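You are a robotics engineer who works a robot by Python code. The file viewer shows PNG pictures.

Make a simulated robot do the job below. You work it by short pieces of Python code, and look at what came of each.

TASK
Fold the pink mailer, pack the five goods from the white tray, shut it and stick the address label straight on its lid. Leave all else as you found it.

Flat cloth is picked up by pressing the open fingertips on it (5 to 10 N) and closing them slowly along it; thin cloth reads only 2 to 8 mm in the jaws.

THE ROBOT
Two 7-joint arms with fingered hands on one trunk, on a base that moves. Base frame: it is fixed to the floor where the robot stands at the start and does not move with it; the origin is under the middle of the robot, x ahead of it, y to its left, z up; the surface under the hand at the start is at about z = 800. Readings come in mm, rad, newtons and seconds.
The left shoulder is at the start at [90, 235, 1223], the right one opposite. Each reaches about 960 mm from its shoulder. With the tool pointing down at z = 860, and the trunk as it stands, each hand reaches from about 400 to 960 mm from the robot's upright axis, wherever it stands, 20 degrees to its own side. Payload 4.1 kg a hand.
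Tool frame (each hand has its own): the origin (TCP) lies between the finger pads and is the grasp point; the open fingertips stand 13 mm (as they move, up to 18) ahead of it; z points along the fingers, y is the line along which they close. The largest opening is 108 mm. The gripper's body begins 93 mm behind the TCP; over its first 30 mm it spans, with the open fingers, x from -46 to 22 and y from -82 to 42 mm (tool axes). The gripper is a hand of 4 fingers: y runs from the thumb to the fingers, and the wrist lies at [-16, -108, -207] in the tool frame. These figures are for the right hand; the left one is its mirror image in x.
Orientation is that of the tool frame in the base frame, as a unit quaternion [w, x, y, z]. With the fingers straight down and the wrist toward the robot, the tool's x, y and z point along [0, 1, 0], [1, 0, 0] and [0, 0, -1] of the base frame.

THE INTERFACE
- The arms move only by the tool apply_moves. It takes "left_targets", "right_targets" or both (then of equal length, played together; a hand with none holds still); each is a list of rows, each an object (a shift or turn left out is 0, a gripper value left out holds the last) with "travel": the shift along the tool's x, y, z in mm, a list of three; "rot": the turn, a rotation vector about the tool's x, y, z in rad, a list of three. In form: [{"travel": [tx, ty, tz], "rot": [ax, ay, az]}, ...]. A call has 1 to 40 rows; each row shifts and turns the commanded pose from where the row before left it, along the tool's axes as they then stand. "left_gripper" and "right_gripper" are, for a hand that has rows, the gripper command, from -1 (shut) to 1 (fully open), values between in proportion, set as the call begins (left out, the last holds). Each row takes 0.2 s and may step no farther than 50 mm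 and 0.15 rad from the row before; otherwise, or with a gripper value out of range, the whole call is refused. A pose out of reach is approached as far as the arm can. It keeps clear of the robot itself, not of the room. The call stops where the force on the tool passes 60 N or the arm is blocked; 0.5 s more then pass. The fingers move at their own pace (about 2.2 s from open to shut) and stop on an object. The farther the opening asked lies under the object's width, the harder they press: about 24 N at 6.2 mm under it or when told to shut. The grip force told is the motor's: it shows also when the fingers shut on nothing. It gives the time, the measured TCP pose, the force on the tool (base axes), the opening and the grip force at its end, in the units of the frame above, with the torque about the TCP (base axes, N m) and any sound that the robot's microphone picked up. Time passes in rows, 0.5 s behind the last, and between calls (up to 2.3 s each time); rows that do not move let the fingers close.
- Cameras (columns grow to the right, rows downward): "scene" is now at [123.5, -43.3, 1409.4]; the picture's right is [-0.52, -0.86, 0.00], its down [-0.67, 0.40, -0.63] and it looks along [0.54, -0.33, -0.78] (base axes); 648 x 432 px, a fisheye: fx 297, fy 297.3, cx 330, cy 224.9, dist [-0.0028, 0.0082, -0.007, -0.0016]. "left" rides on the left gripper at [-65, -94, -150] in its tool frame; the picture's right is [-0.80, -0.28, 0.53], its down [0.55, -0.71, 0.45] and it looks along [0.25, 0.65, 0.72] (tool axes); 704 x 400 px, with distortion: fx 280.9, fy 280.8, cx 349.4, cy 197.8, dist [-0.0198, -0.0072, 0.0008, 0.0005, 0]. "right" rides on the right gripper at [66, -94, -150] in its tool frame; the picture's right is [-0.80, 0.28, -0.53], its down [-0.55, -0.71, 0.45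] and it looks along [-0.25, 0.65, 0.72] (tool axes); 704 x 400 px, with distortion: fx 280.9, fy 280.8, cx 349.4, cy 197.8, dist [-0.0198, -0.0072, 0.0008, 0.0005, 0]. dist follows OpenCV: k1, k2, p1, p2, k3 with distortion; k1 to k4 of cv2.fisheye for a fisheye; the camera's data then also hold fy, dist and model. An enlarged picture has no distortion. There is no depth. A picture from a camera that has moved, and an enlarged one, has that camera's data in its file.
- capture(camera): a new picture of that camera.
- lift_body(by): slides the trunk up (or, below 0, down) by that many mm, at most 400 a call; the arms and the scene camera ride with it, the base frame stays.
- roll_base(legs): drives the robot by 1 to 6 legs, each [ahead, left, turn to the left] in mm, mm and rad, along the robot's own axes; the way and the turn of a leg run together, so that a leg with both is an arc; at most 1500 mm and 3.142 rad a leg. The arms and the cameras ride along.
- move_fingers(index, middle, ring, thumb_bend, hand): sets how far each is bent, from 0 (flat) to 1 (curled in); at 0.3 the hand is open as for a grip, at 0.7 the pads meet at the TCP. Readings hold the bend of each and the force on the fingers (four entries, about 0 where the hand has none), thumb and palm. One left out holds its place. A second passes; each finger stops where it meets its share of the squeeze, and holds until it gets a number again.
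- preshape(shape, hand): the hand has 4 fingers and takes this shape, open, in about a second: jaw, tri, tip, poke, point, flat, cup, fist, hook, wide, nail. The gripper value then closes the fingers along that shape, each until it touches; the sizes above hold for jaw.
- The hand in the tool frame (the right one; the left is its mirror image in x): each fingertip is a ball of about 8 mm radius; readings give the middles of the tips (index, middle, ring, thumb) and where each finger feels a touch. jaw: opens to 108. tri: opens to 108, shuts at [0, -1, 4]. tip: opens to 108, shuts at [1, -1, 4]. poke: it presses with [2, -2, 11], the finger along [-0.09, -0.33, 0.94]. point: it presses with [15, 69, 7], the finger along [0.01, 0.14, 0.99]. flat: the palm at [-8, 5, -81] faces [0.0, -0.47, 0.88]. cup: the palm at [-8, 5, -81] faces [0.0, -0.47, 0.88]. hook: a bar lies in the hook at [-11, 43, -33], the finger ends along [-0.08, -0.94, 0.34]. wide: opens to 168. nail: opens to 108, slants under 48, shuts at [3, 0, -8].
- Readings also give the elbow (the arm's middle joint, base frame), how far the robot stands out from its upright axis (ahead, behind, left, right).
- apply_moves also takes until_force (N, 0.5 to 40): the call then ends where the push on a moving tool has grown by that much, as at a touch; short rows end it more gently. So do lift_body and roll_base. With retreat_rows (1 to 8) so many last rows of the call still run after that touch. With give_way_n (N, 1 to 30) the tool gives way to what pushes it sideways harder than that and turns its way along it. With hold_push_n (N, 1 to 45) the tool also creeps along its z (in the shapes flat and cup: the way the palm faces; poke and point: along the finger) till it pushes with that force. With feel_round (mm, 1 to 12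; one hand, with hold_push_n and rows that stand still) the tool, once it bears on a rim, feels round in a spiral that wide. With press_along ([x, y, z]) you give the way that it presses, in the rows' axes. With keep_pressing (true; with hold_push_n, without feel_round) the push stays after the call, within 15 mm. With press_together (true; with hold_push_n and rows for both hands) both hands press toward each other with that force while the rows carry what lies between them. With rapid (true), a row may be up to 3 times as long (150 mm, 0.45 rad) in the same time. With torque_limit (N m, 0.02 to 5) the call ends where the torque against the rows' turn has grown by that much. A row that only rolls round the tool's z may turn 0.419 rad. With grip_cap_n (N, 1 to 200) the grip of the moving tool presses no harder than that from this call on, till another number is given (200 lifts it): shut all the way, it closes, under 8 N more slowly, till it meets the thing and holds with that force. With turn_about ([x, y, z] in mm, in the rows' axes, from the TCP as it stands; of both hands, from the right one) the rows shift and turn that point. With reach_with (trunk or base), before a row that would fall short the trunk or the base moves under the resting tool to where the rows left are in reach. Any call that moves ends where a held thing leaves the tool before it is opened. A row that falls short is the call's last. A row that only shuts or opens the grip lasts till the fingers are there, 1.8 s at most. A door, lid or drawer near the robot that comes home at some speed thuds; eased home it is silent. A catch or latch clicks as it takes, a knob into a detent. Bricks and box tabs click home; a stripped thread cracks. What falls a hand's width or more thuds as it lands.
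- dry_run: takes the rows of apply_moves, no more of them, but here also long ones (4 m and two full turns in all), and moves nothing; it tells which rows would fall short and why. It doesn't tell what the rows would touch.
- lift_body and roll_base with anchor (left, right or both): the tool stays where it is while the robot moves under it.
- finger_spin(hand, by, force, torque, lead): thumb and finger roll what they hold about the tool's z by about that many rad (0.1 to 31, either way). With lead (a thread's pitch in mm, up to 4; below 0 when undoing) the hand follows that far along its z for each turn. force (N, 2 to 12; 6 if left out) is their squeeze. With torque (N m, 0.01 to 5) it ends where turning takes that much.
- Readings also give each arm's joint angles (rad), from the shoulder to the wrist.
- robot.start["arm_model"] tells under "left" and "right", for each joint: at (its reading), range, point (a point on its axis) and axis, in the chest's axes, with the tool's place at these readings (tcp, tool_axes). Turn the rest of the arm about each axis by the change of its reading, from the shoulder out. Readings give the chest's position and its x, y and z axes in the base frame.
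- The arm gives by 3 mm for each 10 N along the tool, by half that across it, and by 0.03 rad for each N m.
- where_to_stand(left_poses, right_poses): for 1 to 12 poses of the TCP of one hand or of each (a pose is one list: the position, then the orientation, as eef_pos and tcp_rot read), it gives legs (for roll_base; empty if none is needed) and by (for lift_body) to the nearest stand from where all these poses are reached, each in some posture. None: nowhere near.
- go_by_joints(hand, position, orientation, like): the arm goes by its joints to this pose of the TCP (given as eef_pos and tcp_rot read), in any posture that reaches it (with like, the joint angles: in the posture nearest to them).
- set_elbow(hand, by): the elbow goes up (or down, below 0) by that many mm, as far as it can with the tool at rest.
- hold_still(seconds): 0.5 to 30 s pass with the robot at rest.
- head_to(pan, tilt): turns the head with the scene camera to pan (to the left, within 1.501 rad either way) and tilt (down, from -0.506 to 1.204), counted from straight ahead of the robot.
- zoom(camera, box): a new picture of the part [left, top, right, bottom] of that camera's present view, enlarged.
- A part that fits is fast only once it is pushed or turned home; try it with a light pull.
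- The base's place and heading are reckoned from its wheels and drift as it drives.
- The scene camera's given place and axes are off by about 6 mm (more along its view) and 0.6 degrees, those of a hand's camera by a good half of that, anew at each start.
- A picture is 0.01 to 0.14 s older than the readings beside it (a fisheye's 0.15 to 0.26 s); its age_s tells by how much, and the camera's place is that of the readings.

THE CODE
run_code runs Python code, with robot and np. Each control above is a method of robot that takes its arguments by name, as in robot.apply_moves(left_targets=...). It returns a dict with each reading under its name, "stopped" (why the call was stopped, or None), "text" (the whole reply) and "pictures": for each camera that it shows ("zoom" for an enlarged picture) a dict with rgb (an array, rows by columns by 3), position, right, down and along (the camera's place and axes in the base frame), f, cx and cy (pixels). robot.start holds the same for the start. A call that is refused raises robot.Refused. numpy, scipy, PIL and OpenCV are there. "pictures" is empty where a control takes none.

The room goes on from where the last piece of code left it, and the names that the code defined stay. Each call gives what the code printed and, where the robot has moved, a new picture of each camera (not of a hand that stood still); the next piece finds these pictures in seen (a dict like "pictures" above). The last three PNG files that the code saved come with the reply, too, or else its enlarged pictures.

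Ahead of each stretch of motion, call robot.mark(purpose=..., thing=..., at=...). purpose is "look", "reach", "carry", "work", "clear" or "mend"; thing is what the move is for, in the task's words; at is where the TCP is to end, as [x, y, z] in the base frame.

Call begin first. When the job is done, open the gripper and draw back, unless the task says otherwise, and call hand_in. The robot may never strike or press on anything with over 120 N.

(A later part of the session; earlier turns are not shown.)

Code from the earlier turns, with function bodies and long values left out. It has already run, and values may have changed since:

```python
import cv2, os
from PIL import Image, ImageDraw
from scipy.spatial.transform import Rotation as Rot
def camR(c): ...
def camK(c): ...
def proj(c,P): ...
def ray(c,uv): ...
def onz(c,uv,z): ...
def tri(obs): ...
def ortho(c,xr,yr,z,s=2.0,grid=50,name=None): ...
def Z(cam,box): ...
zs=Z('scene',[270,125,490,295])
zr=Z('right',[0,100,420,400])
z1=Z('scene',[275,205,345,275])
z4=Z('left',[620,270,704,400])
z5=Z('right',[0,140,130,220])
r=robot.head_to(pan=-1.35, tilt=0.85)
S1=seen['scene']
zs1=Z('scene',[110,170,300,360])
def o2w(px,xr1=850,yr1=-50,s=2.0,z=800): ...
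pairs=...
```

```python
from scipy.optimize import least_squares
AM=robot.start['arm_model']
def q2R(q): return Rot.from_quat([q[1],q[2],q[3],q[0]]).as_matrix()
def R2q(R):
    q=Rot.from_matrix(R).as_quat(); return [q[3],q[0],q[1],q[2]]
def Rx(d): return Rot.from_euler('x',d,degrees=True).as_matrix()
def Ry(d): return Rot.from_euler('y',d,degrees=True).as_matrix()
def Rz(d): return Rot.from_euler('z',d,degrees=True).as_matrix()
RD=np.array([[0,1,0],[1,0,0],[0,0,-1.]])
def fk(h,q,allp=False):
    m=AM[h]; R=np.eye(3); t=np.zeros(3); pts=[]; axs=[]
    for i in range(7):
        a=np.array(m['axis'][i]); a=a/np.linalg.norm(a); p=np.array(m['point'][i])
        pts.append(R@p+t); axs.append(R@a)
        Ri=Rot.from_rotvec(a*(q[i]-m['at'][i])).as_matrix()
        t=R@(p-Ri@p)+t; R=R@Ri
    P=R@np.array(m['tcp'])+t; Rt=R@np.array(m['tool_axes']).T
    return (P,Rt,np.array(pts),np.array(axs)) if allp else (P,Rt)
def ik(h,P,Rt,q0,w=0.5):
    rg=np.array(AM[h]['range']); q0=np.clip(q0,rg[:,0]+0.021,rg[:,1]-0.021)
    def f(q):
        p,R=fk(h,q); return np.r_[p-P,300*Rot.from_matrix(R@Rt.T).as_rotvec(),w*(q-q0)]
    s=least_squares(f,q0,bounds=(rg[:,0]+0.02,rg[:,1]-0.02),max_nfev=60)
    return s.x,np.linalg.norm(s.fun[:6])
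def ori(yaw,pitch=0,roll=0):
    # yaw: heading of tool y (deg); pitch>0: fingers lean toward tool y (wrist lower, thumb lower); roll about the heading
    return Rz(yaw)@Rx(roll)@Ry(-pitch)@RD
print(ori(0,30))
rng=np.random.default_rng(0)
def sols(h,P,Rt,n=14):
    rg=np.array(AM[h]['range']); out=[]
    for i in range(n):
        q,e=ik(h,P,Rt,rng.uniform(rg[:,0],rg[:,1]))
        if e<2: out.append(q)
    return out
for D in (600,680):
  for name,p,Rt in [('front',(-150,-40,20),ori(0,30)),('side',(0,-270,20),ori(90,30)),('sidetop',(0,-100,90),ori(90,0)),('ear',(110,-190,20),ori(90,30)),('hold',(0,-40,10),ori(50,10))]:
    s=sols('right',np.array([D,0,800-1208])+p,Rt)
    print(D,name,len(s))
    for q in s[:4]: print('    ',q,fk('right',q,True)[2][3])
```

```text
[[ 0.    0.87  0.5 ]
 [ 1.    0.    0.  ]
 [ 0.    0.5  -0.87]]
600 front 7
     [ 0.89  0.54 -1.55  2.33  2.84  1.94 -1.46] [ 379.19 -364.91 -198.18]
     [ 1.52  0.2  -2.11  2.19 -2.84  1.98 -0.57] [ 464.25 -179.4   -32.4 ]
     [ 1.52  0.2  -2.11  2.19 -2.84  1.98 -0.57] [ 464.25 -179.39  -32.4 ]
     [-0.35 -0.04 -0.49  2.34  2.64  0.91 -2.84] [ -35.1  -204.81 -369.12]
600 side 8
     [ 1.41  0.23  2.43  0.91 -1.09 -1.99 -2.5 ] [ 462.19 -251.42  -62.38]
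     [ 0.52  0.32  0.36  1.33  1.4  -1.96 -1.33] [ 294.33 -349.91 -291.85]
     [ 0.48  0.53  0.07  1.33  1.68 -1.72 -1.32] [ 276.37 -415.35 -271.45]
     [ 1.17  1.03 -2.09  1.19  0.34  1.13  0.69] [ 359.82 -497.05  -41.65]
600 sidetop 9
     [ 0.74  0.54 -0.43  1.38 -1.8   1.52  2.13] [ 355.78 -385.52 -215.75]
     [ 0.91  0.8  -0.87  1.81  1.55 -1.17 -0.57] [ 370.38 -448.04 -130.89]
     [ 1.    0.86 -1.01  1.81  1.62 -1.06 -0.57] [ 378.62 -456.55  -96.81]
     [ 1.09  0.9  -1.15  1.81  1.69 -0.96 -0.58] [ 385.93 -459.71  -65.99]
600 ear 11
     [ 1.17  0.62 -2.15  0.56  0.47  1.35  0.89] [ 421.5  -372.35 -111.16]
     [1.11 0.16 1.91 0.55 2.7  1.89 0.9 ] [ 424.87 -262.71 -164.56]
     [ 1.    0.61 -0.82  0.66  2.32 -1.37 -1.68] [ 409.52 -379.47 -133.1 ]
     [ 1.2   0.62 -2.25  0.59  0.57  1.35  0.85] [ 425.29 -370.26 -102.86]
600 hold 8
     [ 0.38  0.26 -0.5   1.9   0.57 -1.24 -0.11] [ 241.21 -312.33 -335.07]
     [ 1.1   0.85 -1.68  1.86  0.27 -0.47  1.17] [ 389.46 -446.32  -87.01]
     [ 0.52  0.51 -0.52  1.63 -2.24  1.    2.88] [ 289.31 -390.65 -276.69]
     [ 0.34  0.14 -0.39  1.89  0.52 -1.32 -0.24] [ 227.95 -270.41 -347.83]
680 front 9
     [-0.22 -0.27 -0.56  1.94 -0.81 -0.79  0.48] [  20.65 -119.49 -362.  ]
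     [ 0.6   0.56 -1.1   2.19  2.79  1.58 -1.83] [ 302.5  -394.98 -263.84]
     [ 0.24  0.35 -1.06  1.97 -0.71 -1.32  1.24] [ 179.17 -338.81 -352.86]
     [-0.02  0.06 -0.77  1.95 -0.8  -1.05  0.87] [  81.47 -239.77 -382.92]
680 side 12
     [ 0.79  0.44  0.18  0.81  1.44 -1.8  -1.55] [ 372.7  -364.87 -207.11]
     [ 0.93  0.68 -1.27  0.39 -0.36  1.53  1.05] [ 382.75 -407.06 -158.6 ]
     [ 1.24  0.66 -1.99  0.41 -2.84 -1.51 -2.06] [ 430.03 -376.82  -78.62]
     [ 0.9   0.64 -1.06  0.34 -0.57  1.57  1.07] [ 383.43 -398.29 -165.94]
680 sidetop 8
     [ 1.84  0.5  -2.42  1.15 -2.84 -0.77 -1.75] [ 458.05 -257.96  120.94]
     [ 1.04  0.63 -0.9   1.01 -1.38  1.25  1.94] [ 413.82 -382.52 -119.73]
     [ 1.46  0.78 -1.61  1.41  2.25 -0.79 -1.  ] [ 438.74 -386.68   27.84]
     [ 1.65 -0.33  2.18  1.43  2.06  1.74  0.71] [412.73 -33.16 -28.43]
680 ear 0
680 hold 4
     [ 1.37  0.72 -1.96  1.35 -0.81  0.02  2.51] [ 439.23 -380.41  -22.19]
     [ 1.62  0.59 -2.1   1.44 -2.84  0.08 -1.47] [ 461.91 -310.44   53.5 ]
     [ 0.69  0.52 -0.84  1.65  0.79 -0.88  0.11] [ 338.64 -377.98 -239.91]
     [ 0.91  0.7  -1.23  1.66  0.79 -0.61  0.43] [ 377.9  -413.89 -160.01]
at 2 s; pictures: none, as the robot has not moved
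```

```python
print(onz(S1,[(580,396),(620,386),(600,420)],0), onz(S1,[(580,396),(620,386),(600,420)],500))
th=np.radians(-16); d=np.array([-128,-247])-np.array([0.1,2.0])
M=np.array([[np.sin(th)/th,-(1-np.cos(th))/th],[(1-np.cos(th))/th,np.sin(th)/th]])
a=np.linalg.solve(M,d); print(a)
robot.mark(purpose='reach', thing='pink mailer (stand square in front of it)', at=[470,-418,1090])
r=robot.head_to(pan=0.0, tilt=0.85)
r=robot.roll_base(legs=[[float(a[0]),float(a[1]),float(th)]])
print(r['text'])
```

```text
[[-1314.11  -355.76     0.  ]
 [-1739.56  -382.67     0.  ]
 [-1503.24  -182.36     0.  ]] [[ -823.03  -258.85   500.  ]
 [-1097.88  -276.24   500.  ]
 [ -945.21  -146.83   500.  ]]
[ -92.5  -265.27]
time: 6.1
left_eef_pos: [529.3, -412.6, 1081.9]
left_tcp_rot: [-0.002, 0.798, 0.602, 0.0]
left_contact_force: [-1.3, 0.0, 0.4]
left_torque: [0.0, 0.01, -0.02]
left_gripper_width: 107.6
left_gripper_force: 0.1
left_shape: jaw
left_bend: [0.3, 0.3, 0.3, 0.3]
left_finger forces: [0.0, 0.0, 0.1, 0.0, 0.0, 0.0]
left_fingertips: [[-9.1, 61.6, 3.8], [9.4, 60.5, 4.4], [28.6, 61.3, 0.0], [7.2, -60.3, 2.4]]
left_joint angles: [1.215, 0.499, -0.843, 1.852, 0.721, -1.824, 1.237]
left_elbow: [388.6, -66.0, 1126.8]
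right_eef_pos: [210.8, -822.7, 1098.1]
right_tcp_rot: [-0.001, 0.798, 0.603, 0.001]
right_contact_force: [-0.8, 1.3, -0.4]
right_torque: [0.0, 0.0, -0.02]
right_gripper_width: 107.7
right_gripper_force: 0.0
right_shape: jaw
right_bend: [0.3, 0.3, 0.3, 0.3]
right_finger forces: [0.0, 0.0, 0.1, 0.0, 0.1, 0.0]
right_fingertips: [[8.9, 61.1, 3.5], [-9.8, 62.5, 3.4], [-28.5, 62.3, 1.1], [-6.8, -61.5, 2.9]]
right_joint angles: [-0.045, 2.559, -0.565, 2.292, 0.674, -0.017, 1.67]
right_elbow: [-157.3, -723.3, 1518.3]
trunk travel left (down, up): [-716.0, 224.0]
robot x, y, heading: [-128.9, -249.6, -0.282]
stands out: [762.0, 289.0, 388.0, 553.0]
chest position: [-128.3, -250.1, 1209.8]
chest axes: [[0.9617, -0.2741, -0.0036], [0.2741, 0.9617, 0.001], [0.0032, -0.002, 1.0]]
head pan, tilt: [0.0, 0.85]
at 6 s; pictures: scene, right, left
```

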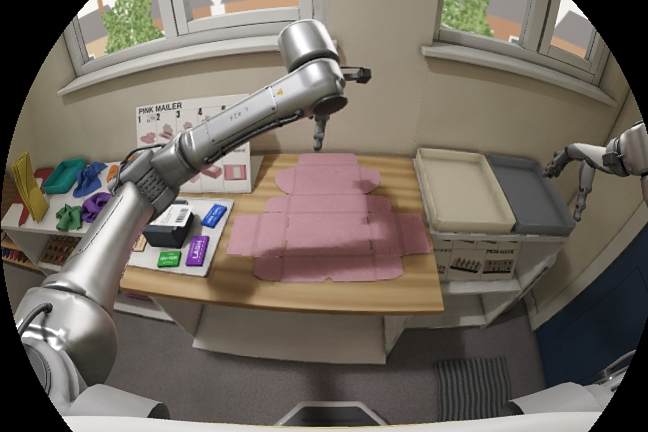

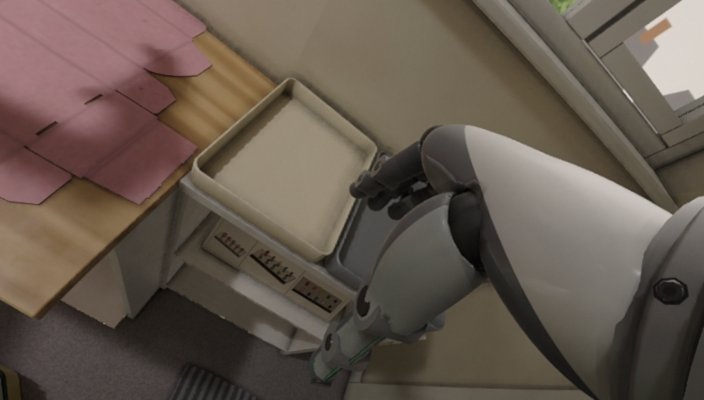

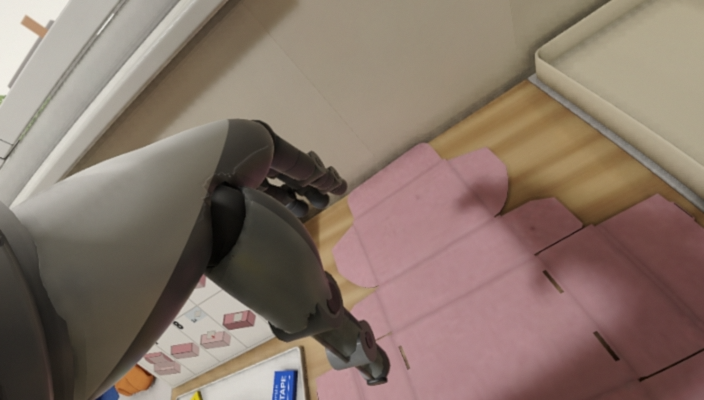

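```python
WR=Rz(-16.0); WO=np.array([468.,-418.,800.])
def w2b(p): return np.asarray(p,float)@WR.T+WO
def b2w(p): return (np.asarray(p,float)-WO)@WR
def orthoW(c,xr=(-260,400),yr=(-330,330),z=1.5,s=1.6,grid=50,name=None):
    xs=np.arange(xr[1],xr[0],-1/s); ys=np.arange(yr[1],yr[0],-1/s)
    X,Y=np.meshgrid(xs,ys,indexing='ij')
    uv=proj(c,w2b(np.stack([X.ravel(),Y.ravel(),np.full(X.size,z)],1))).astype(np.float32)
    im=cv2.remap(np.ascontiguousarray(c['rgb']),uv[:,0].reshape(X.shape),uv[:,1].reshape(X.shape),cv2.INTER_CUBIC)
    if grid:
        for x in range(int(np.ceil(xr[0]/grid)*grid),int(xr[1]),grid):
            v=int(round((xr[1]-x)*s)); cv2.line(im,(0,v),(12,v),(0,0,255),1); cv2.putText(im,str(x),(14,v+4),0,0.4,(0,0,255),1)
        for y in range(int(np.ceil(yr[0]/grid)*grid),int(yr[1]),grid):
            u=int(round((yr[1]-y)*s)); cv2.line(im,(u,0),(u,12),(0,0,255),1); cv2.putText(im,str(y),(u-14,24),0,0.4,(0,0,255),1)
    if name: Image.fromarray(im).save(name)
    return im
S2=seen['scene']; R2=seen['right']; L2=seen['left']
zs2=Z('scene',[215,140,445,320]); zl2=Z('left',[300,120,704,400]); zr2=Z('right',[0,0,260,220])
_=orthoW(zs2,name='o1.png'); _=orthoW(zl2,name='o2.png'); _=orthoW(zr2,name='o3.png')
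```

```text
at 6 s; pictures: o1.png, o2.png, o3.png
```

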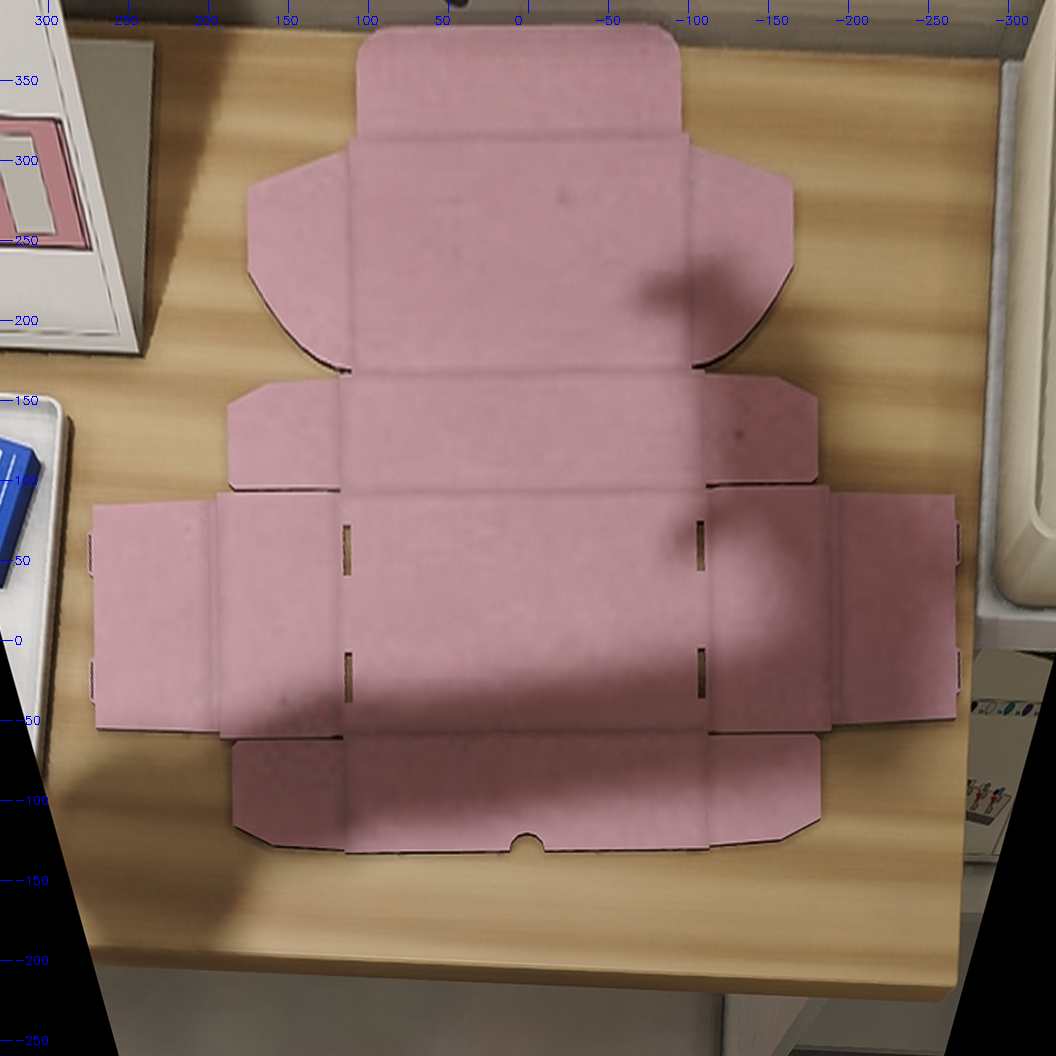

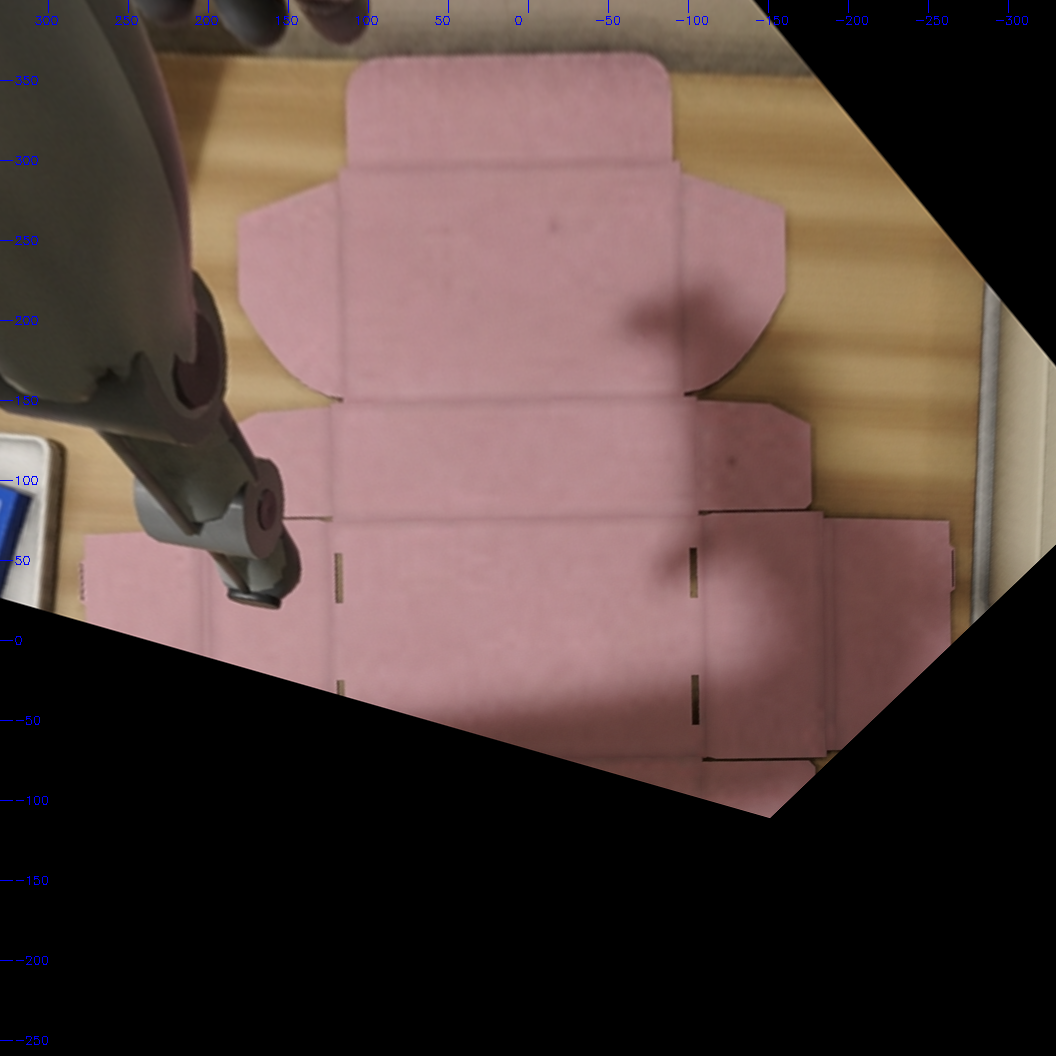

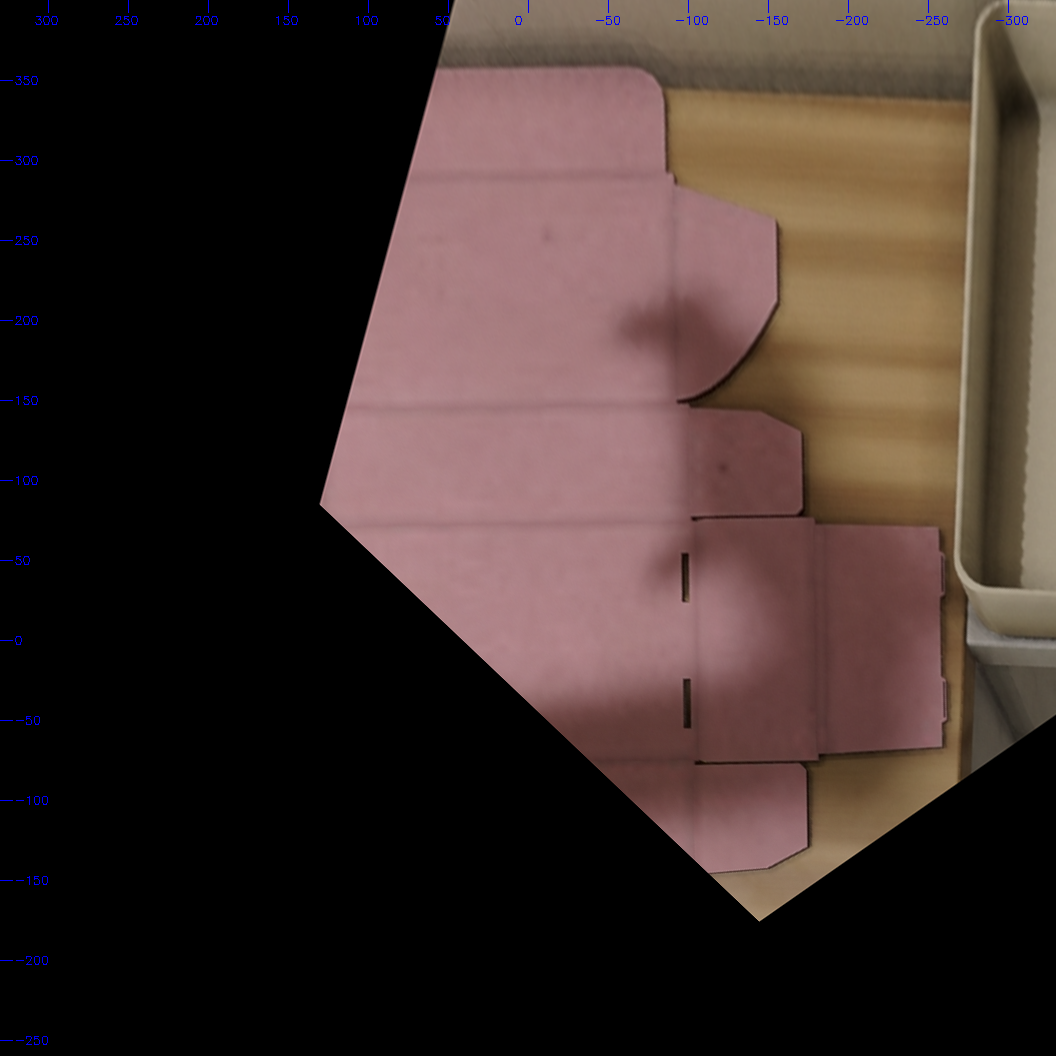

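```python
sc=1.6
def px2w(u,v,xr1=400,yr1=330,s=1.6): return np.array([xr1-v/s, yr1-u/s])
feat={'slotLB':(347,550),'slotLF':(348,678),'slotRB':(700,546),'slotRF':(701,673),'iLB':(93,505),'iLF':(96,730),'iRB':(954,495),'iRF':(955,719),
'oLB':(218,493),'oRB':(829,486),'oRF':(830,731),'oLF':(222,738),'eBL':(228,405),'eBR':(817,396),'eFL':(234,827),'eFR':(820,819),'notch':(527,836),
'fL':(248,186),'fR':(793,175),'tL':(351,138),'tR':(688,134),'cL':(350,372),'cR':(694,368)}
def chan(im):
    f=im.astype(np.float32)+3; return cv2.GaussianBlur(np.log(f[...,2]/f[...,1])*1.0+0.15*np.log(f.sum(2)),(0,0),1.0)
ref=orthoW(zs2,grid=0); rc=chan(ref)
views=[('scene',0,zs),('scene',0,zs1),('right',0,zr),('left',0,z4),('scene',1,zs2),('left',1,zl2),('right',1,zr2)]
obs=[]
for vi,(cn,ep,c) in enumerate(views):
    im=orthoW(c,grid=0); ic=chan(im); valid=im.sum(2)>0; got=[]
    for n,(u,v) in feat.items():
        h=30 if n.startswith('slot') else 18; S=42
        if v-h-S<0 or u-h-S<0 or u+h+S>=im.shape[1]: 
            continue
        T=rc[v-h:v+h+1,u-h:u+h+1]; A=ic[v-h-S:v+h+S+1,u-h-S:u+h+S+1]
        m=cv2.matchTemplate(A,T,cv2.TM_CCOEFF_NORMED); j,i=np.unravel_index(m.argmax(),m.shape)
        if m.max()<0.72 or min(i,j)<1 or max(i,j)>=2*S: continue
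        di=0.5*(m[j,i-1]-m[j,i+1])/(m[j,i-1]-2*m[j,i]+m[j,i+1]); dj=0.5*(m[j-1,i]-m[j+1,i])/(m[j-1,i]-2*m[j,i]+m[j+1,i])
        uu,vv=u+i-S+di,v+j-S+dj
        if not valid[int(vv)-h:int(vv)+h,int(uu)-h:int(uu)+h].all(): continue
        got.append((n,uu-u,vv-v,uu,vv))
    if not got: print(vi,'none'); continue
    md=np.median([g[1:3] for g in got],0)
    for g in got:
        if np.hypot(g[1]-md[0],g[2]-md[1])<12:
            obs.append((vi,g[0],proj(c,w2b([*px2w(g[3],g[4]),1.5]))[0]))
    print(vi,cn,len(got),md/1.6)
CAL={k:np.zeros(6) for k in ('scene','left','right')}
def corr(c,cn,cal=None):
    e=(CAL if cal is None else cal)[cn]; R=camR(c); d=dict(c)
    d['position']=np.array(c['position'])+e[:3]@R
    R2_=Rot.from_rotvec(e[3:]).as_matrix()@R
    d['right'],d['down'],d['along']=R2_; return d
names=list(feat)
def unpack(x):
    cal={'scene':x[0:6],'left':x[6:12],'right':x[12:18]}; return cal,x[18:21],x[21],x[22:].reshape(-1,2)
def res(x):
    cal,od,z,P=unpack(x); out=[]
    cs=[corr(c,cn,cal) for cn,ep,c in views]
    for vi,n,uv in obs:
        p=P[names.index(n)]
        if views[vi][1]==0: p=Rz(od[2])[:2,:2]@p+od[:2]
        out+=list((b2w(onz(cs[vi],uv,800+z)[0])[:2]-p)/0.5)
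    out+=list(x[0:3]/5)+list(x[3:6]/0.008)+list(x[6:9]/2.5)+list(x[9:12]/0.005)+list(x[12:15]/2.5)+list(x[15:18]/0.005)+list(od/[6,6,0.7])+[(z-1.5)/8]
    return np.array(out)
x0=np.r_[np.zeros(21),1.5,np.array([px2w(*feat[n]) for n in names]).ravel()]
s=least_squares(res,x0,loss='soft_l1',x_scale='jac',max_nfev=30)
cal,od,z,P=unpack(s.x); print({k:np.r_[v[:3],np.degrees(v[3:])] for k,v in cal.items()},od,z, np.std(s.fun[:-22])*0.5)
for n,p in zip(names,P): print(n,p)
CAL.update(cal)
```

```text
0 scene 23 [13.68  2.05]
1 scene 23 [17.77 10.9 ]
2 right 16 [ 2.77 17.6 ]
3 left 1 [ 9.13 13.51]
4 scene 23 [-0. -0.]
5 left 15 [-4.89 16.94]
6 right 11 [-9.5  19.96]
{'scene': array([-4.19,  2.95, -7.02,  0.44,  0.17,  0.14]), 'left': array([-0.47,  0.17,  0.49,  0.17,  0.12, -0.19]), 'right': array([ 1.08, -2.05, -0.94, -0.2 , -0.07, -0.16])} [ 1.72 -6.18 -0.75] 9.113167238143188 0.2705630760323904
slotLB [ 37.05 118.04]
slotLF [-41.26 117.24]
slotRB [ 39.73 -99.62]
slotRF [ -37.82 -100.68]
iLB [ 63.83 274.93]
iLF [-74.03 272.84]
iRB [  71.5  -255.68]
iRF [ -65.66 -257.33]
oLB [ 71.66 197.88]
oRB [  76.92 -179.06]
oRF [ -73.3  -180.42]
oLF [-78.3  195.37]
eBL [125.37 191.67]
eBR [ 131.95 -171.15]
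eFL [-133.47  187.59]
eFR [-127.5  -174.62]
notch [-138.42    6.47]
fL [259.05 179.58]
fR [ 266.57 -155.53]
tL [288.66 116.44]
tR [291.32 -90.88]
cL [145.84 116.56]
cR [148.79 -95.21]
at 6 s; pictures: none, as the robot has not moved
```

```python
from scipy.spatial.transform import Slerp
ST=r
def upd(r):
    global ST; ST=r; return r
def pose(h,r=None):
    r=r or ST; return b2w(r[h+'_eef_pos']), WR.T@q2R(r[h+'_tcp_rot'])
def tips(h,r=None):
    r=r or ST; p,R=pose(h,r); return np.array(r[h+'_fingertips'])@R.T+p
def force(h,r=None):
    r=r or ST; return np.array(r[h+'_contact_force'])@WR
def rv(Ra,Rb): return Rot.from_matrix(Ra.T@Rb).as_rotvec()
def seglen(P,step,rstep):
    return [max(np.linalg.norm(np.array(b[0])-a[0])/step,np.linalg.norm(rv(a[1],b[1]))/rstep,1e-6) for a,b in zip(P[:-1],P[1:])]
def sample(P,L,ts):
    c=np.r_[0,np.cumsum(L)]; out=[]
    for t in ts:
        s=t*c[-1]; i=min(max(np.searchsorted(c,s)-1,0),len(L)-1); f=(s-c[i])/L[i]
        a,b=P[i],P[i+1]
        out.append((np.array(a[0])+f*(np.array(b[0])-a[0]), a[1]@Rot.from_rotvec(f*rv(a[1],b[1])).as_matrix()))
    return out
def torows(p0,poses):
    rows=[]; p,R=p0
    for q,S in poses:
        rows.append({'travel':[float(v) for v in R.T@(q-p)],'rot':[float(v) for v in rv(R,S)]}); p,R=q,S
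    return rows
def plan(left=None,right=None,step=40,rstep=0.13,still=0,start=None,nmin=1):
    H={h:w for h,w in (('left',left),('right',right)) if w is not None}
    PP={}; LL={}
    for h,w in H.items():
        s0=(start or {}).get(h) or pose(h); P=[s0]
        for p,R in w: P.append((P[-1][0] if p is None else np.array(p,float), P[-1][1] if R is None else R))
        if len(P)==1: P.append(s0)
        PP[h]=P; LL[h]=seglen(P,step,rstep)
    n=max(nmin,int(np.ceil(max(sum(L) for L in LL.values())-1e-6)))
    out={}
    for h in H:
        ps=sample(PP[h],LL[h],np.arange(1,n+1)/n)
        out[h+'_targets']=torows(PP[h][0],ps)+[{'travel':[0,0,0],'rot':[0,0,0]}]*still
    return out
def show(r=None,hs=('left','right')):
    r=r or ST
    print('t',r['time'],'stopped:',r['stopped'])
    for h in hs:
        p,R=pose(h,r); print(' ',h,'p',p,'z',R[:,2],'y',R[:,1],'F',force(h,r),'w',r[h+'_gripper_width'],'gf',r[h+'_gripper_force'],'ff',r[h+'_finger forces'])
        print('     tips',tips(h,r).round(1).tolist(),'q',r[h+'_joint angles'],'elb',b2w(r[h+'_elbow']).round(0))
    known=set(robot.start.keys())
    for k,v in r.items():
        if k not in known: print('  *',k,v)
def mv(left=None,right=None,step=40,rstep=0.13,still=0,nmin=1,quiet=False,**kw):
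    a=plan(left,right,step,rstep,still,nmin=nmin)
    r=upd(robot.apply_moves(**a,**kw))
    if not quiet: show(r,[h for h,w in (('left',left),('right',right)) if w is not None])
    return r
def dry(left=None,right=None,step=40,rstep=0.13,start=None):
    a=plan(left,right,step,rstep); r=robot.dry_run(**a); print(len(list(a.values())[0]),'rows:',r['text'][:900]); return r
def mark(purpose,thing,at): robot.mark(purpose=purpose,thing=thing,at=[float(round(v,1)) for v in w2b(at)])
def at_tip(tip_tool,target,R): return np.array(target,float)-R@np.array(tip_tool,float)
show()
_=dry(left=[((30,70,70),ori(-70,10))],right=[((-150,-200,220),ori(0,15)),((-150,-45,80),ori(0,30))])
```

```text
t 6.1 stopped: None
  left p [ 57.44  22.09 281.9 ] z [-0.  0. -1.] y [ 1.  0. -0.] F [-1.25 -0.36  0.4 ] w 107.6 gf 0.1 ff [0.0, 0.0, 0.1, 0.0, 0.0, 0.0]
     tips [[119.0, 13.1, 277.9], [117.9, 31.6, 277.3], [118.7, 50.8, 281.8], [-2.9, 29.2, 279.7]] q [1.215, 0.499, -0.843, 1.852, 0.721, -1.824, 1.237] elb [-173.  316.  327.]
  right p [-135.69 -459.92  298.1 ] z [-0.  0. -1.] y [ 1.  0. -0.] F [-1.13  1.03 -0.4 ] w 107.7 gf 0.0 ff [0.0, 0.0, 0.1, 0.0, 0.1, 0.0]
     tips [[-74.6, -450.8, 294.6], [-73.2, -469.5, 294.6], [-73.3, -488.2, 296.9], [-197.2, -466.9, 295.2]] q [-0.045, 2.559, -0.565, 2.292, 0.674, -0.017, 1.67] elb [-517. -466.  718.]
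13 rows: right hand would fall short: row 5, 6, 7, 8, 9, 10, 11, 12, 13 (row 5: joint 2, 4 at its end (1 is at the shoulder); short by 27.0 mm and 0.017 rad; another posture of the arm reaches the last pose; with reach_with the robot looks for a place from which the rows are in reach)
left fingertips at the last pose, as now bent (base frame): [[510.0, -420.0, 878.0], [529.0, -419.0, 878.0], [547.0, -418.0, 882.0], [518.0, -299.0, 858.0]]
right fingertips at the last pose, as now bent (base frame): [[366.0, -426.0, 907.0], [361.0, -445.0, 908.0], [354.0, -461.0, 911.0], [259.0, -412.0, 848.0]]
at 6 s; pictures: scene
```

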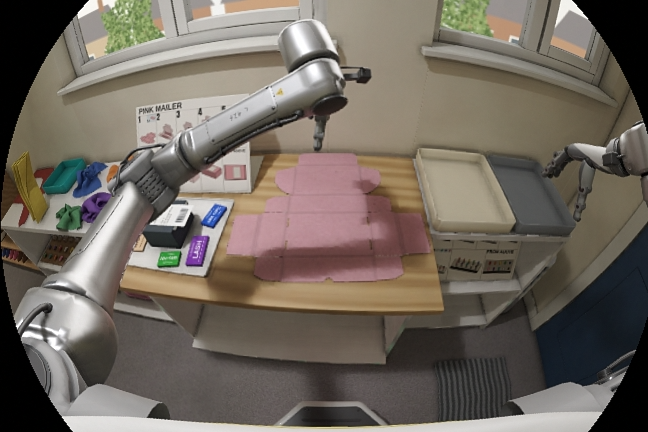

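```python
def w2c(p,R,dz=0,r=None):
    r=r or ST; C=np.array(r['chest axes']).T; c=np.array(r['chest position'])+[0,0,dz]
    return C.T@(w2b(p)-c), C.T@WR@R
def c2w(p,r=None):
    r=r or ST; C=np.array(r['chest axes']).T; return b2w(np.asarray(p)@C.T+np.array(r['chest position']))
RG=np.array(AM['left']['range'])
def ikm(h,P,Rt,q0,wq=3.0,wl=6.0):
    q0=np.clip(q0,RG[:,0]+0.021,RG[:,1]-0.021); mid=RG.mean(1); hw=(RG[:,1]-RG[:,0])/2
    def f(q):
        p,R=fk(h,q); u=(q-mid)/hw
        return np.r_[3*(p-P),900*Rot.from_matrix(R@Rt.T).as_rotvec(),wq*(q-q0),wl*u**3]
    s=least_squares(f,q0,bounds=(RG[:,0]+0.02,RG[:,1]-0.02),max_nfev=40)
    return s.x,np.linalg.norm(s.fun[:6])/3
def margin(q): return float(np.min(np.minimum(q-RG[:,0],RG[:,1]-q)))
def fam(h,p,R,dz=0,n=16):
    P,Rt=w2c(p,R,dz); out=[]
    for i in range(n):
        q,e=ikm(h,P,Rt,rng.uniform(RG[:,0],RG[:,1]),wq=0.01)
        if e<2 and all(np.abs(q-o).max()>0.15 for o in out): out.append(q)
    for q in sorted(out,key=lambda q:-margin(q)): print('   ',q,'m %.2f'%margin(q),'elb',c2w(fk(h,q,True)[2][3]).round(0)+[0,0,dz])
    return out
for dz in (0,100):
    for nm,p,R in [('front30',(-150,-45,15),ori(0,30)),('front30 yaw25',(-150,-45,15),ori(25,30)),('side',(0,-200,20),ori(90,20)),('top',(0,-100,90),ori(45,0))]:
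        print(dz,nm); fam('right',p,R,dz,n=10)
```

```text
0 front30
    [-0.03  0.23 -0.96  2.05 -0.88 -1.18  1.07] m 0.47 elb [-549. -303.   31.]
    [ 0.13  0.36 -1.12  2.06 -0.83 -1.35  1.25] m 0.45 elb [-489. -349.   47.]
    [ 0.48  0.53 -1.48  2.1  -0.67 -1.63  1.6 ] m 0.37 elb [-365. -393.  109.]
0 front30 yaw25
    [ 0.78  0.81 -1.78  2.15 -0.65 -1.22  1.83] m 0.36 elb [-297. -466.  222.]
    [ 0.12  0.58 -1.05  2.16 -0.55 -0.9   1.05] m 0.35 elb [-490. -426.   80.]
    [ 0.82  0.82 -1.45  2.34  2.84  1.26 -1.64] m 0.02 elb [-281. -465.  242.]
0 side
    [ 0.96  0.96 -1.47  1.18 -0.39  0.94  1.23] m 1.07 elb [-269. -491.  308.]
    [ 0.88  0.93 -1.29  1.14 -0.55  1.    1.32] m 1.01 elb [-279. -490.  284.]
    [ 0.63  0.76 -0.52  1.47  1.86 -1.25 -1.19] m 0.76 elb [-313. -468.  206.]
    [ 0.65  0.73 -0.63  1.05 -1.15  1.28  1.54] m 0.72 elb [-305. -454.  200.]
    [ 1.05  0.99 -1.31  1.39  2.53 -0.88 -1.54] m 0.33 elb [-258. -492.  343.]
    [ 1.54  0.78 -2.3   1.15 -2.67 -0.97 -2.22] m 0.19 elb [-183. -394.  447.]
    [ 1.55 -0.    2.53  1.46  1.91  1.85  0.27] m 0.04 elb [-161. -151.  371.]
0 top
    [ 0.96  0.9  -1.15  2.    0.89 -0.96  0.58] m 0.52 elb [-255. -473.  303.]
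    [ 1.15  0.96 -1.42  2.    0.87 -0.78  0.74] m 0.51 elb [-239. -476.  363.]
100 front30
    [-0.16  0.17 -0.85  1.75 -1.08 -0.87  1.28] m 0.58 elb [-595. -283.  131.]
    [ 0.08  0.4  -0.9   2.08  2.43  1.18 -2.02] m 0.43 elb [-502. -366.  150.]
    [ 0.34  0.51 -1.18  2.08  2.5   1.42 -1.76] m 0.36 elb [-407. -394.  188.]
    [ 1.48 -0.07 -2.42  1.85 -2.76  1.77 -0.28] m 0.11 elb [-185. -100.  432.]
100 front30 yaw25
    [ 0.02  0.51 -1.    1.84 -0.79 -0.61  1.24] m 0.67 elb [-530. -403.  163.]
    [-0.35 -0.11 -0.14  1.84 -2.42  0.54  2.19] m 0.29 elb [-652. -191.  142.]
100 side
    [ 0.83  0.77 -1.4   0.88 -0.43  1.03  1.09] m 0.84 elb [-271. -446.  334.]
    [ 0.74  0.71 -1.12  0.83 -0.71  1.11  1.19] m 0.79 elb [-285. -437.  306.]
    [ 0.6   0.62 -0.52  1.2   1.79 -1.26 -1.42] m 0.74 elb [-311. -425.  268.]
    [ 1.32  0.63 -2.28  0.86 -2.65 -1.04 -2.28] m 0.21 elb [-179. -365.  450.]
    [ 1.27 -0.03  2.38  1.18  2.14  1.81  0.37] m 0.18 elb [-186. -174.  370.]
100 top
    [ 0.48  0.42 -0.58  1.81  0.63 -1.27  0.04] m 0.70 elb [-344. -365.  209.]
    [ 1.62  0.7  -2.18  1.51 -2.03  0.12 -2.26] m 0.38 elb [-168. -352.  567.]
    [ 1.48  0.8  -2.21  1.7   0.01 -0.25  1.83] m 0.35 elb [-186. -402.  529.]
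    [ 0.53  0.48 -0.41  1.53 -2.31  1.19  2.85] m 0.15 elb [-326. -386.  231.]
at 6 s; pictures: none, as the robot has not moved
```

```python
pR,RR=np.array([-150,-45,100.]),ori(0,30)
qg,e=ikm('right',*w2c(pR,RR),np.array([0.5,0.6,-1.45,2.15,-0.65,-1.45,1.6]),wq=10); print(qg,e)
q0=np.array(ST['right_joint angles'])
ok=True
for t in np.linspace(0,1,9):
    P,Rt,pts,_=fk('right',q0+t*(qg-q0),True); print(round(t,2),c2w(P).round(0),c2w(pts[5]).round(0))
    if c2w(P)[2]<90: ok=False
print(ok)
```

```text
[ 0.48  0.47 -1.34  2.29 -0.62 -1.76  1.35] 0.05306599365043064
0.0 [-141. -458.  301.] [-249. -475.  508.]
0.12 [-147. -492.  240.] [-263. -499.  443.]
0.25 [-147. -495.  172.] [-269. -494.  372.]
0.38 [-141. -465.  108.] [-270. -461.  303.]
0.5 [-129. -407.   58.] [-269. -402.  246.]
0.62 [-118. -326.   30.] [-271. -324.  207.]
0.75 [-114. -232.   29.] [-282. -234.  191.]
0.88 [-123. -134.   54.] [-307. -143.  198.]
1.0 [-150.  -45.  100.] [-347.  -61.  225.]
False
at 6 s; pictures: none, as the robot has not moved
```

```python
pR,RR=np.array([-140,-110,190.]),ori(10,20)
qg,e=ikm('right',*w2c(pR,RR),np.array([0.7,0.8,-1.55,2.2,-0.6,-1.45,1.6]),wq=10); print(qg,e)
zs_=[c2w(fk('right',q0+t*(qg-q0))[0])[2] for t in np.linspace(0,1,9)]; print(np.round(zs_))
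mark('reach','front wall of the pink mailer',(-150,-45,70))
r=upd(robot.go_by_joints(hand='right',position=w2b(pR).tolist(),orientation=R2q(WR@RR),like=qg.tolist())); show(r,['right'])
r=upd(robot.preshape(shape='nail',hand='right')); print(r['right_fingertips'],r['right_bend'])
r=upd(robot.preshape(shape='poke',hand='left')); print(r['left_fingertips'],r['left_bend'])
_=dry(left=[((35,70,70),ori(-70,10))],right=[((-150,-45,80),ori(0,30))])
```

```text
[ 0.16 -0.38 -0.39  2.49 -0.44 -1.72 -0.14] 5.542713418826778
[301. 232. 180. 151. 144. 152. 165. 176. 189.]
Traceback (most recent call last):
  File "code17", line 6, in <module>
    r=upd(robot.go_by_joints(hand='right',position=w2b(pR).tolist(),orientation=R2q(WR@RR),like=qg.tolist())); show(r,['right'])
          ~~~~~~~~~~~~~~~~~~^^^^^^^^^^^^^^^^^^^^^^^^^^^^^^^^^^^^^^^^^^^^^^^^^^^^^^^^^^^^^^^^^^^^^^^^^^^^^^^^
Refused: it found no way there; nothing moved
at 6 s; pictures: scene
```

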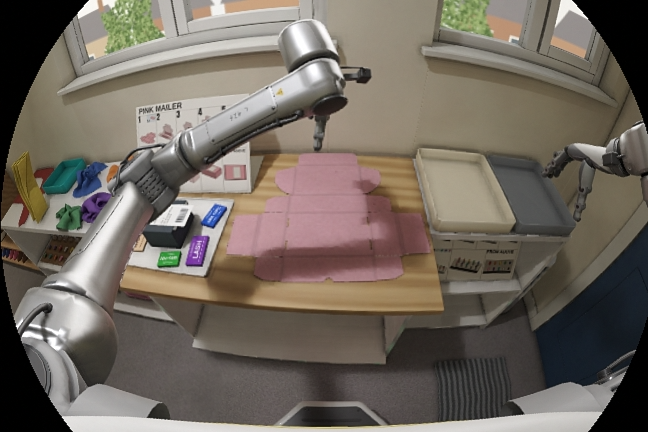

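```python
for pR,RR in [((-80,-130,170),ori(40,15)),((-90,-100,140),ori(25,25)),((-100,-80,130),ori(15,30))]:
    pR=np.array(pR,float)
    qg,e=ikm('right',*w2c(pR,RR),np.array([0.7,0.8,-1.55,2.1,-0.6,-1.2,1.6]),wq=10); print(pR,qg,e,margin(qg))
    Ps=np.array([c2w(fk('right',q0+t*(qg-q0))[0]) for t in np.linspace(0,1,9)]); print(Ps.round(0).tolist())
```

```text
[ -80. -130.  170.] [ 1.22  1.28 -1.65  2.36  0.22 -0.65  1.38] 0.12105937004345492 0.1496724070688984
[[-141.0, -458.0, 301.0], [-144.0, -476.0, 288.0], [-139.0, -473.0, 263.0], [-127.0, -448.0, 234.0], [-110.0, -405.0, 207.0], [-92.0, -345.0, 187.0], [-79.0, -275.0, 175.0], [-75.0, -201.0, 170.0], [-80.0, -130.0, 170.0]]
[ -90. -100.  140.] [ 0.88  1.07 -1.47  2.39 -0.17 -1.09  1.56] 0.05526535229648858 0.12180448584493364
[[-141.0, -458.0, 301.0], [-146.0, -479.0, 270.0], [-143.0, -477.0, 231.0], [-133.0, -453.0, 191.0], [-117.0, -408.0, 156.0], [-100.0, -345.0, 132.0], [-87.0, -269.0, 121.0], [-82.0, -185.0, 125.0], [-90.0, -100.0, 140.0]]
[-100.  -80.  130.] [ 0.75  0.86 -1.43  2.38 -0.35 -1.4   1.56] 0.05060823771221564 0.13715896635983826
[[-141.0, -458.0, 301.0], [-146.0, -484.0, 259.0], [-144.0, -485.0, 210.0], [-134.0, -459.0, 162.0], [-118.0, -410.0, 122.0], [-101.0, -342.0, 98.0], [-89.0, -259.0, 91.0], [-87.0, -169.0, 102.0], [-100.0, -80.0, 130.0]]
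at 6 s; pictures: none, as the robot has not moved
```

```python
pR,RR=np.array([-90,-100,140.]),ori(25,25)
qg=np.array([0.88,1.07,-1.47,2.39,-0.17,-1.09,1.56])
mark('reach','front wall of the pink mailer',(-150,-45,70))
r=upd(robot.go_by_joints(hand='right',position=w2b(pR).tolist(),orientation=R2q(WR@RR),like=qg.tolist())); show(r,['right'])
r=upd(robot.preshape(shape='nail',hand='right')); print(r['right_fingertips'],r['right_bend'])
r=upd(robot.preshape(shape='poke',hand='left')); print(r['left_fingertips'],r['left_bend'])
_=dry(left=[((35,70,70),ori(-70,10))],right=[((-150,-45,70),ori(0,30))])
```

```text
t 10.1 stopped: None
  right p [ -90.91 -100.55  138.7 ] z [ 0.39  0.18 -0.91] y [0.82 0.38 0.42] F [-0.33 -0.3   0.3 ] w 107.7 gf 0.0 ff [0.1, 0.1, 0.0, 0.0, 0.0, 0.0]
     tips [[-43.2, -68.5, 161.4], [-34.2, -84.9, 162.1], [-27.3, -102.3, 164.2], [-137.4, -129.8, 110.0]] q [0.82, 1.045, -1.401, 2.412, -0.161, -1.121, 1.496] elb [-311. -525.  292.]
[[-0.2, 56.4, 5.3], [-10.4, -4.1, -49.3], [-26.8, -8.0, -54.7], [-6.8, -61.5, 2.9]] [0.32, 0.92, 0.92, 0.31]
[[-2.0, 5.9, 4.9], [10.2, -4.3, -45.7], [26.4, -7.8, -53.0], [-7.0, -1.4, -42.0]] [0.68, 0.9, 0.92, 1.0]
10 rows: every row is in reach
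left fingertips at the last pose, as now bent (base frame): [[519.0, -367.0, 867.0], [529.0, -348.0, 915.0], [546.0, -341.0, 922.0], [513.0, -352.0, 912.0]]
right fingertips at the last pose, as now bent (base frame): [[361.0, -434.0, 895.0], [282.0, -421.0, 914.0], [269.0, -436.0, 920.0], [260.0, -412.0, 839.0]]
at 13 s; pictures: scene, right, left
```

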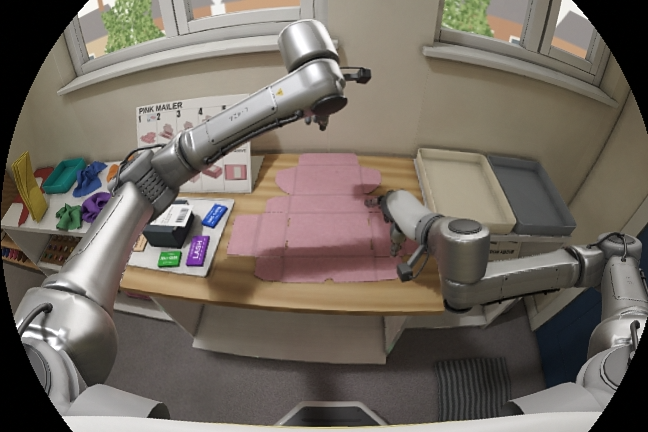

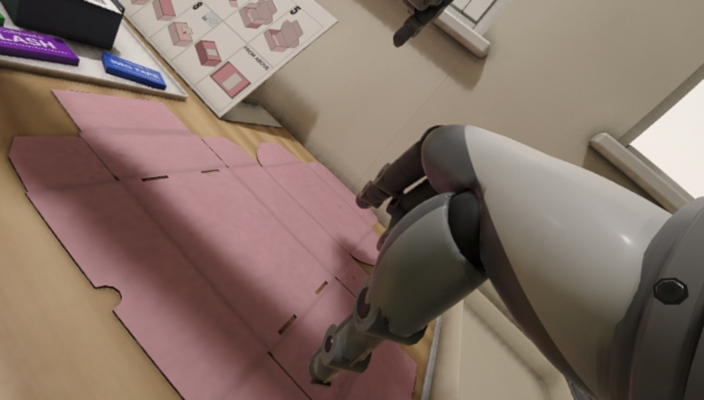

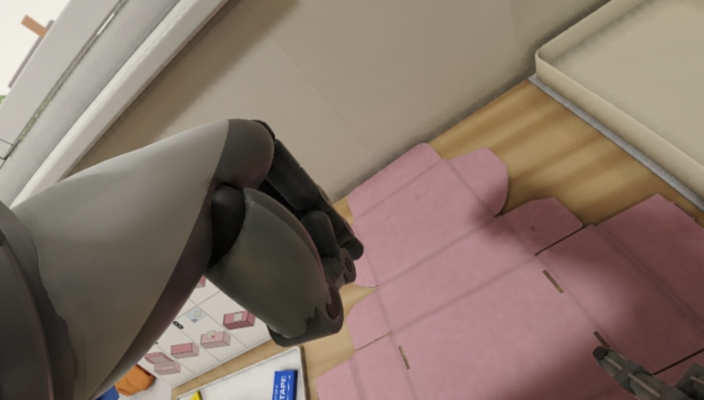

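```python
def ZC(cam,box): return corr(Z(cam,box),cam)
def SC(cam): return corr(seen[cam],cam)
zr3=Z('right',[0,70,420,400]); 
_=orthoW(corr(zr3,'right'),xr=(-200,200),yr=(-200,300),z=9,s=2,name='o1.png')
print(b2w(onz(SC('right'),[(120,298),(26,192),(113,312)],809)))
mark('reach','base and front wall of the pink mailer',(-150,-45,70))
r=mv(left=[((35,70,45),ori(-70,10))],right=[((-145,-45,60),ori(0,30))],right_gripper=-0.26)
print(r['right_fingertips'],r['right_bend'])
```

```text
[[-139.38   -1.3     9.  ]
 [-148.71  116.37    9.  ]
 [-148.2    -8.97    9.  ]]
t 15.9 stopped: None
  left p [35.28 69.62 46.  ] z [ 0.07 -0.16 -0.98] y [ 0.34 -0.92  0.18] F [0.22 0.69 0.5 ] w 0.1 gf 0.1 ff [0.0, 0.0, 0.1, 0.0, 0.0, 0.0]
     tips [[32.0, 69.3, 43.2], [39.4, 84.2, 95.5], [53.9, 97.0, 103.0], [25.6, 78.4, 88.6]] q [0.852, 0.756, -0.963, 1.733, 1.325, -0.803, -0.293] elb [-259.  439.  251.]
  right p [-144.83  -44.55   61.3 ] z [ 0.5  -0.   -0.87] y [0.87 0.   0.5 ] F [-0.63  0.75  0.  ] w 40.0 gf 0.1 ff [0.0, 0.0, 0.0, 0.0, 0.0, 0.0]
     tips [[-124.6, -43.6, 81.9], [-172.9, -54.4, 104.2], [-181.6, -71.9, 108.7], [-173.3, -44.8, 55.9]] q [0.621, 0.548, -1.536, 2.225, -0.56, -1.785, 1.606] elb [-319. -391.  138.]
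  * left joints allow a turn about the tool's z of [2.793, -2.269]
  * right joints allow a turn about the tool's z of [1.047, -2.618]
[[0.9, 27.8, -7.8], [-9.9, -3.1, -51.2], [-27.4, -8.5, -59.4], [-0.2, -27.4, -9.4]] [0.62, 0.93, 0.95, 0.3]
at 16 s; pictures: scene, right, left, o1.png
```

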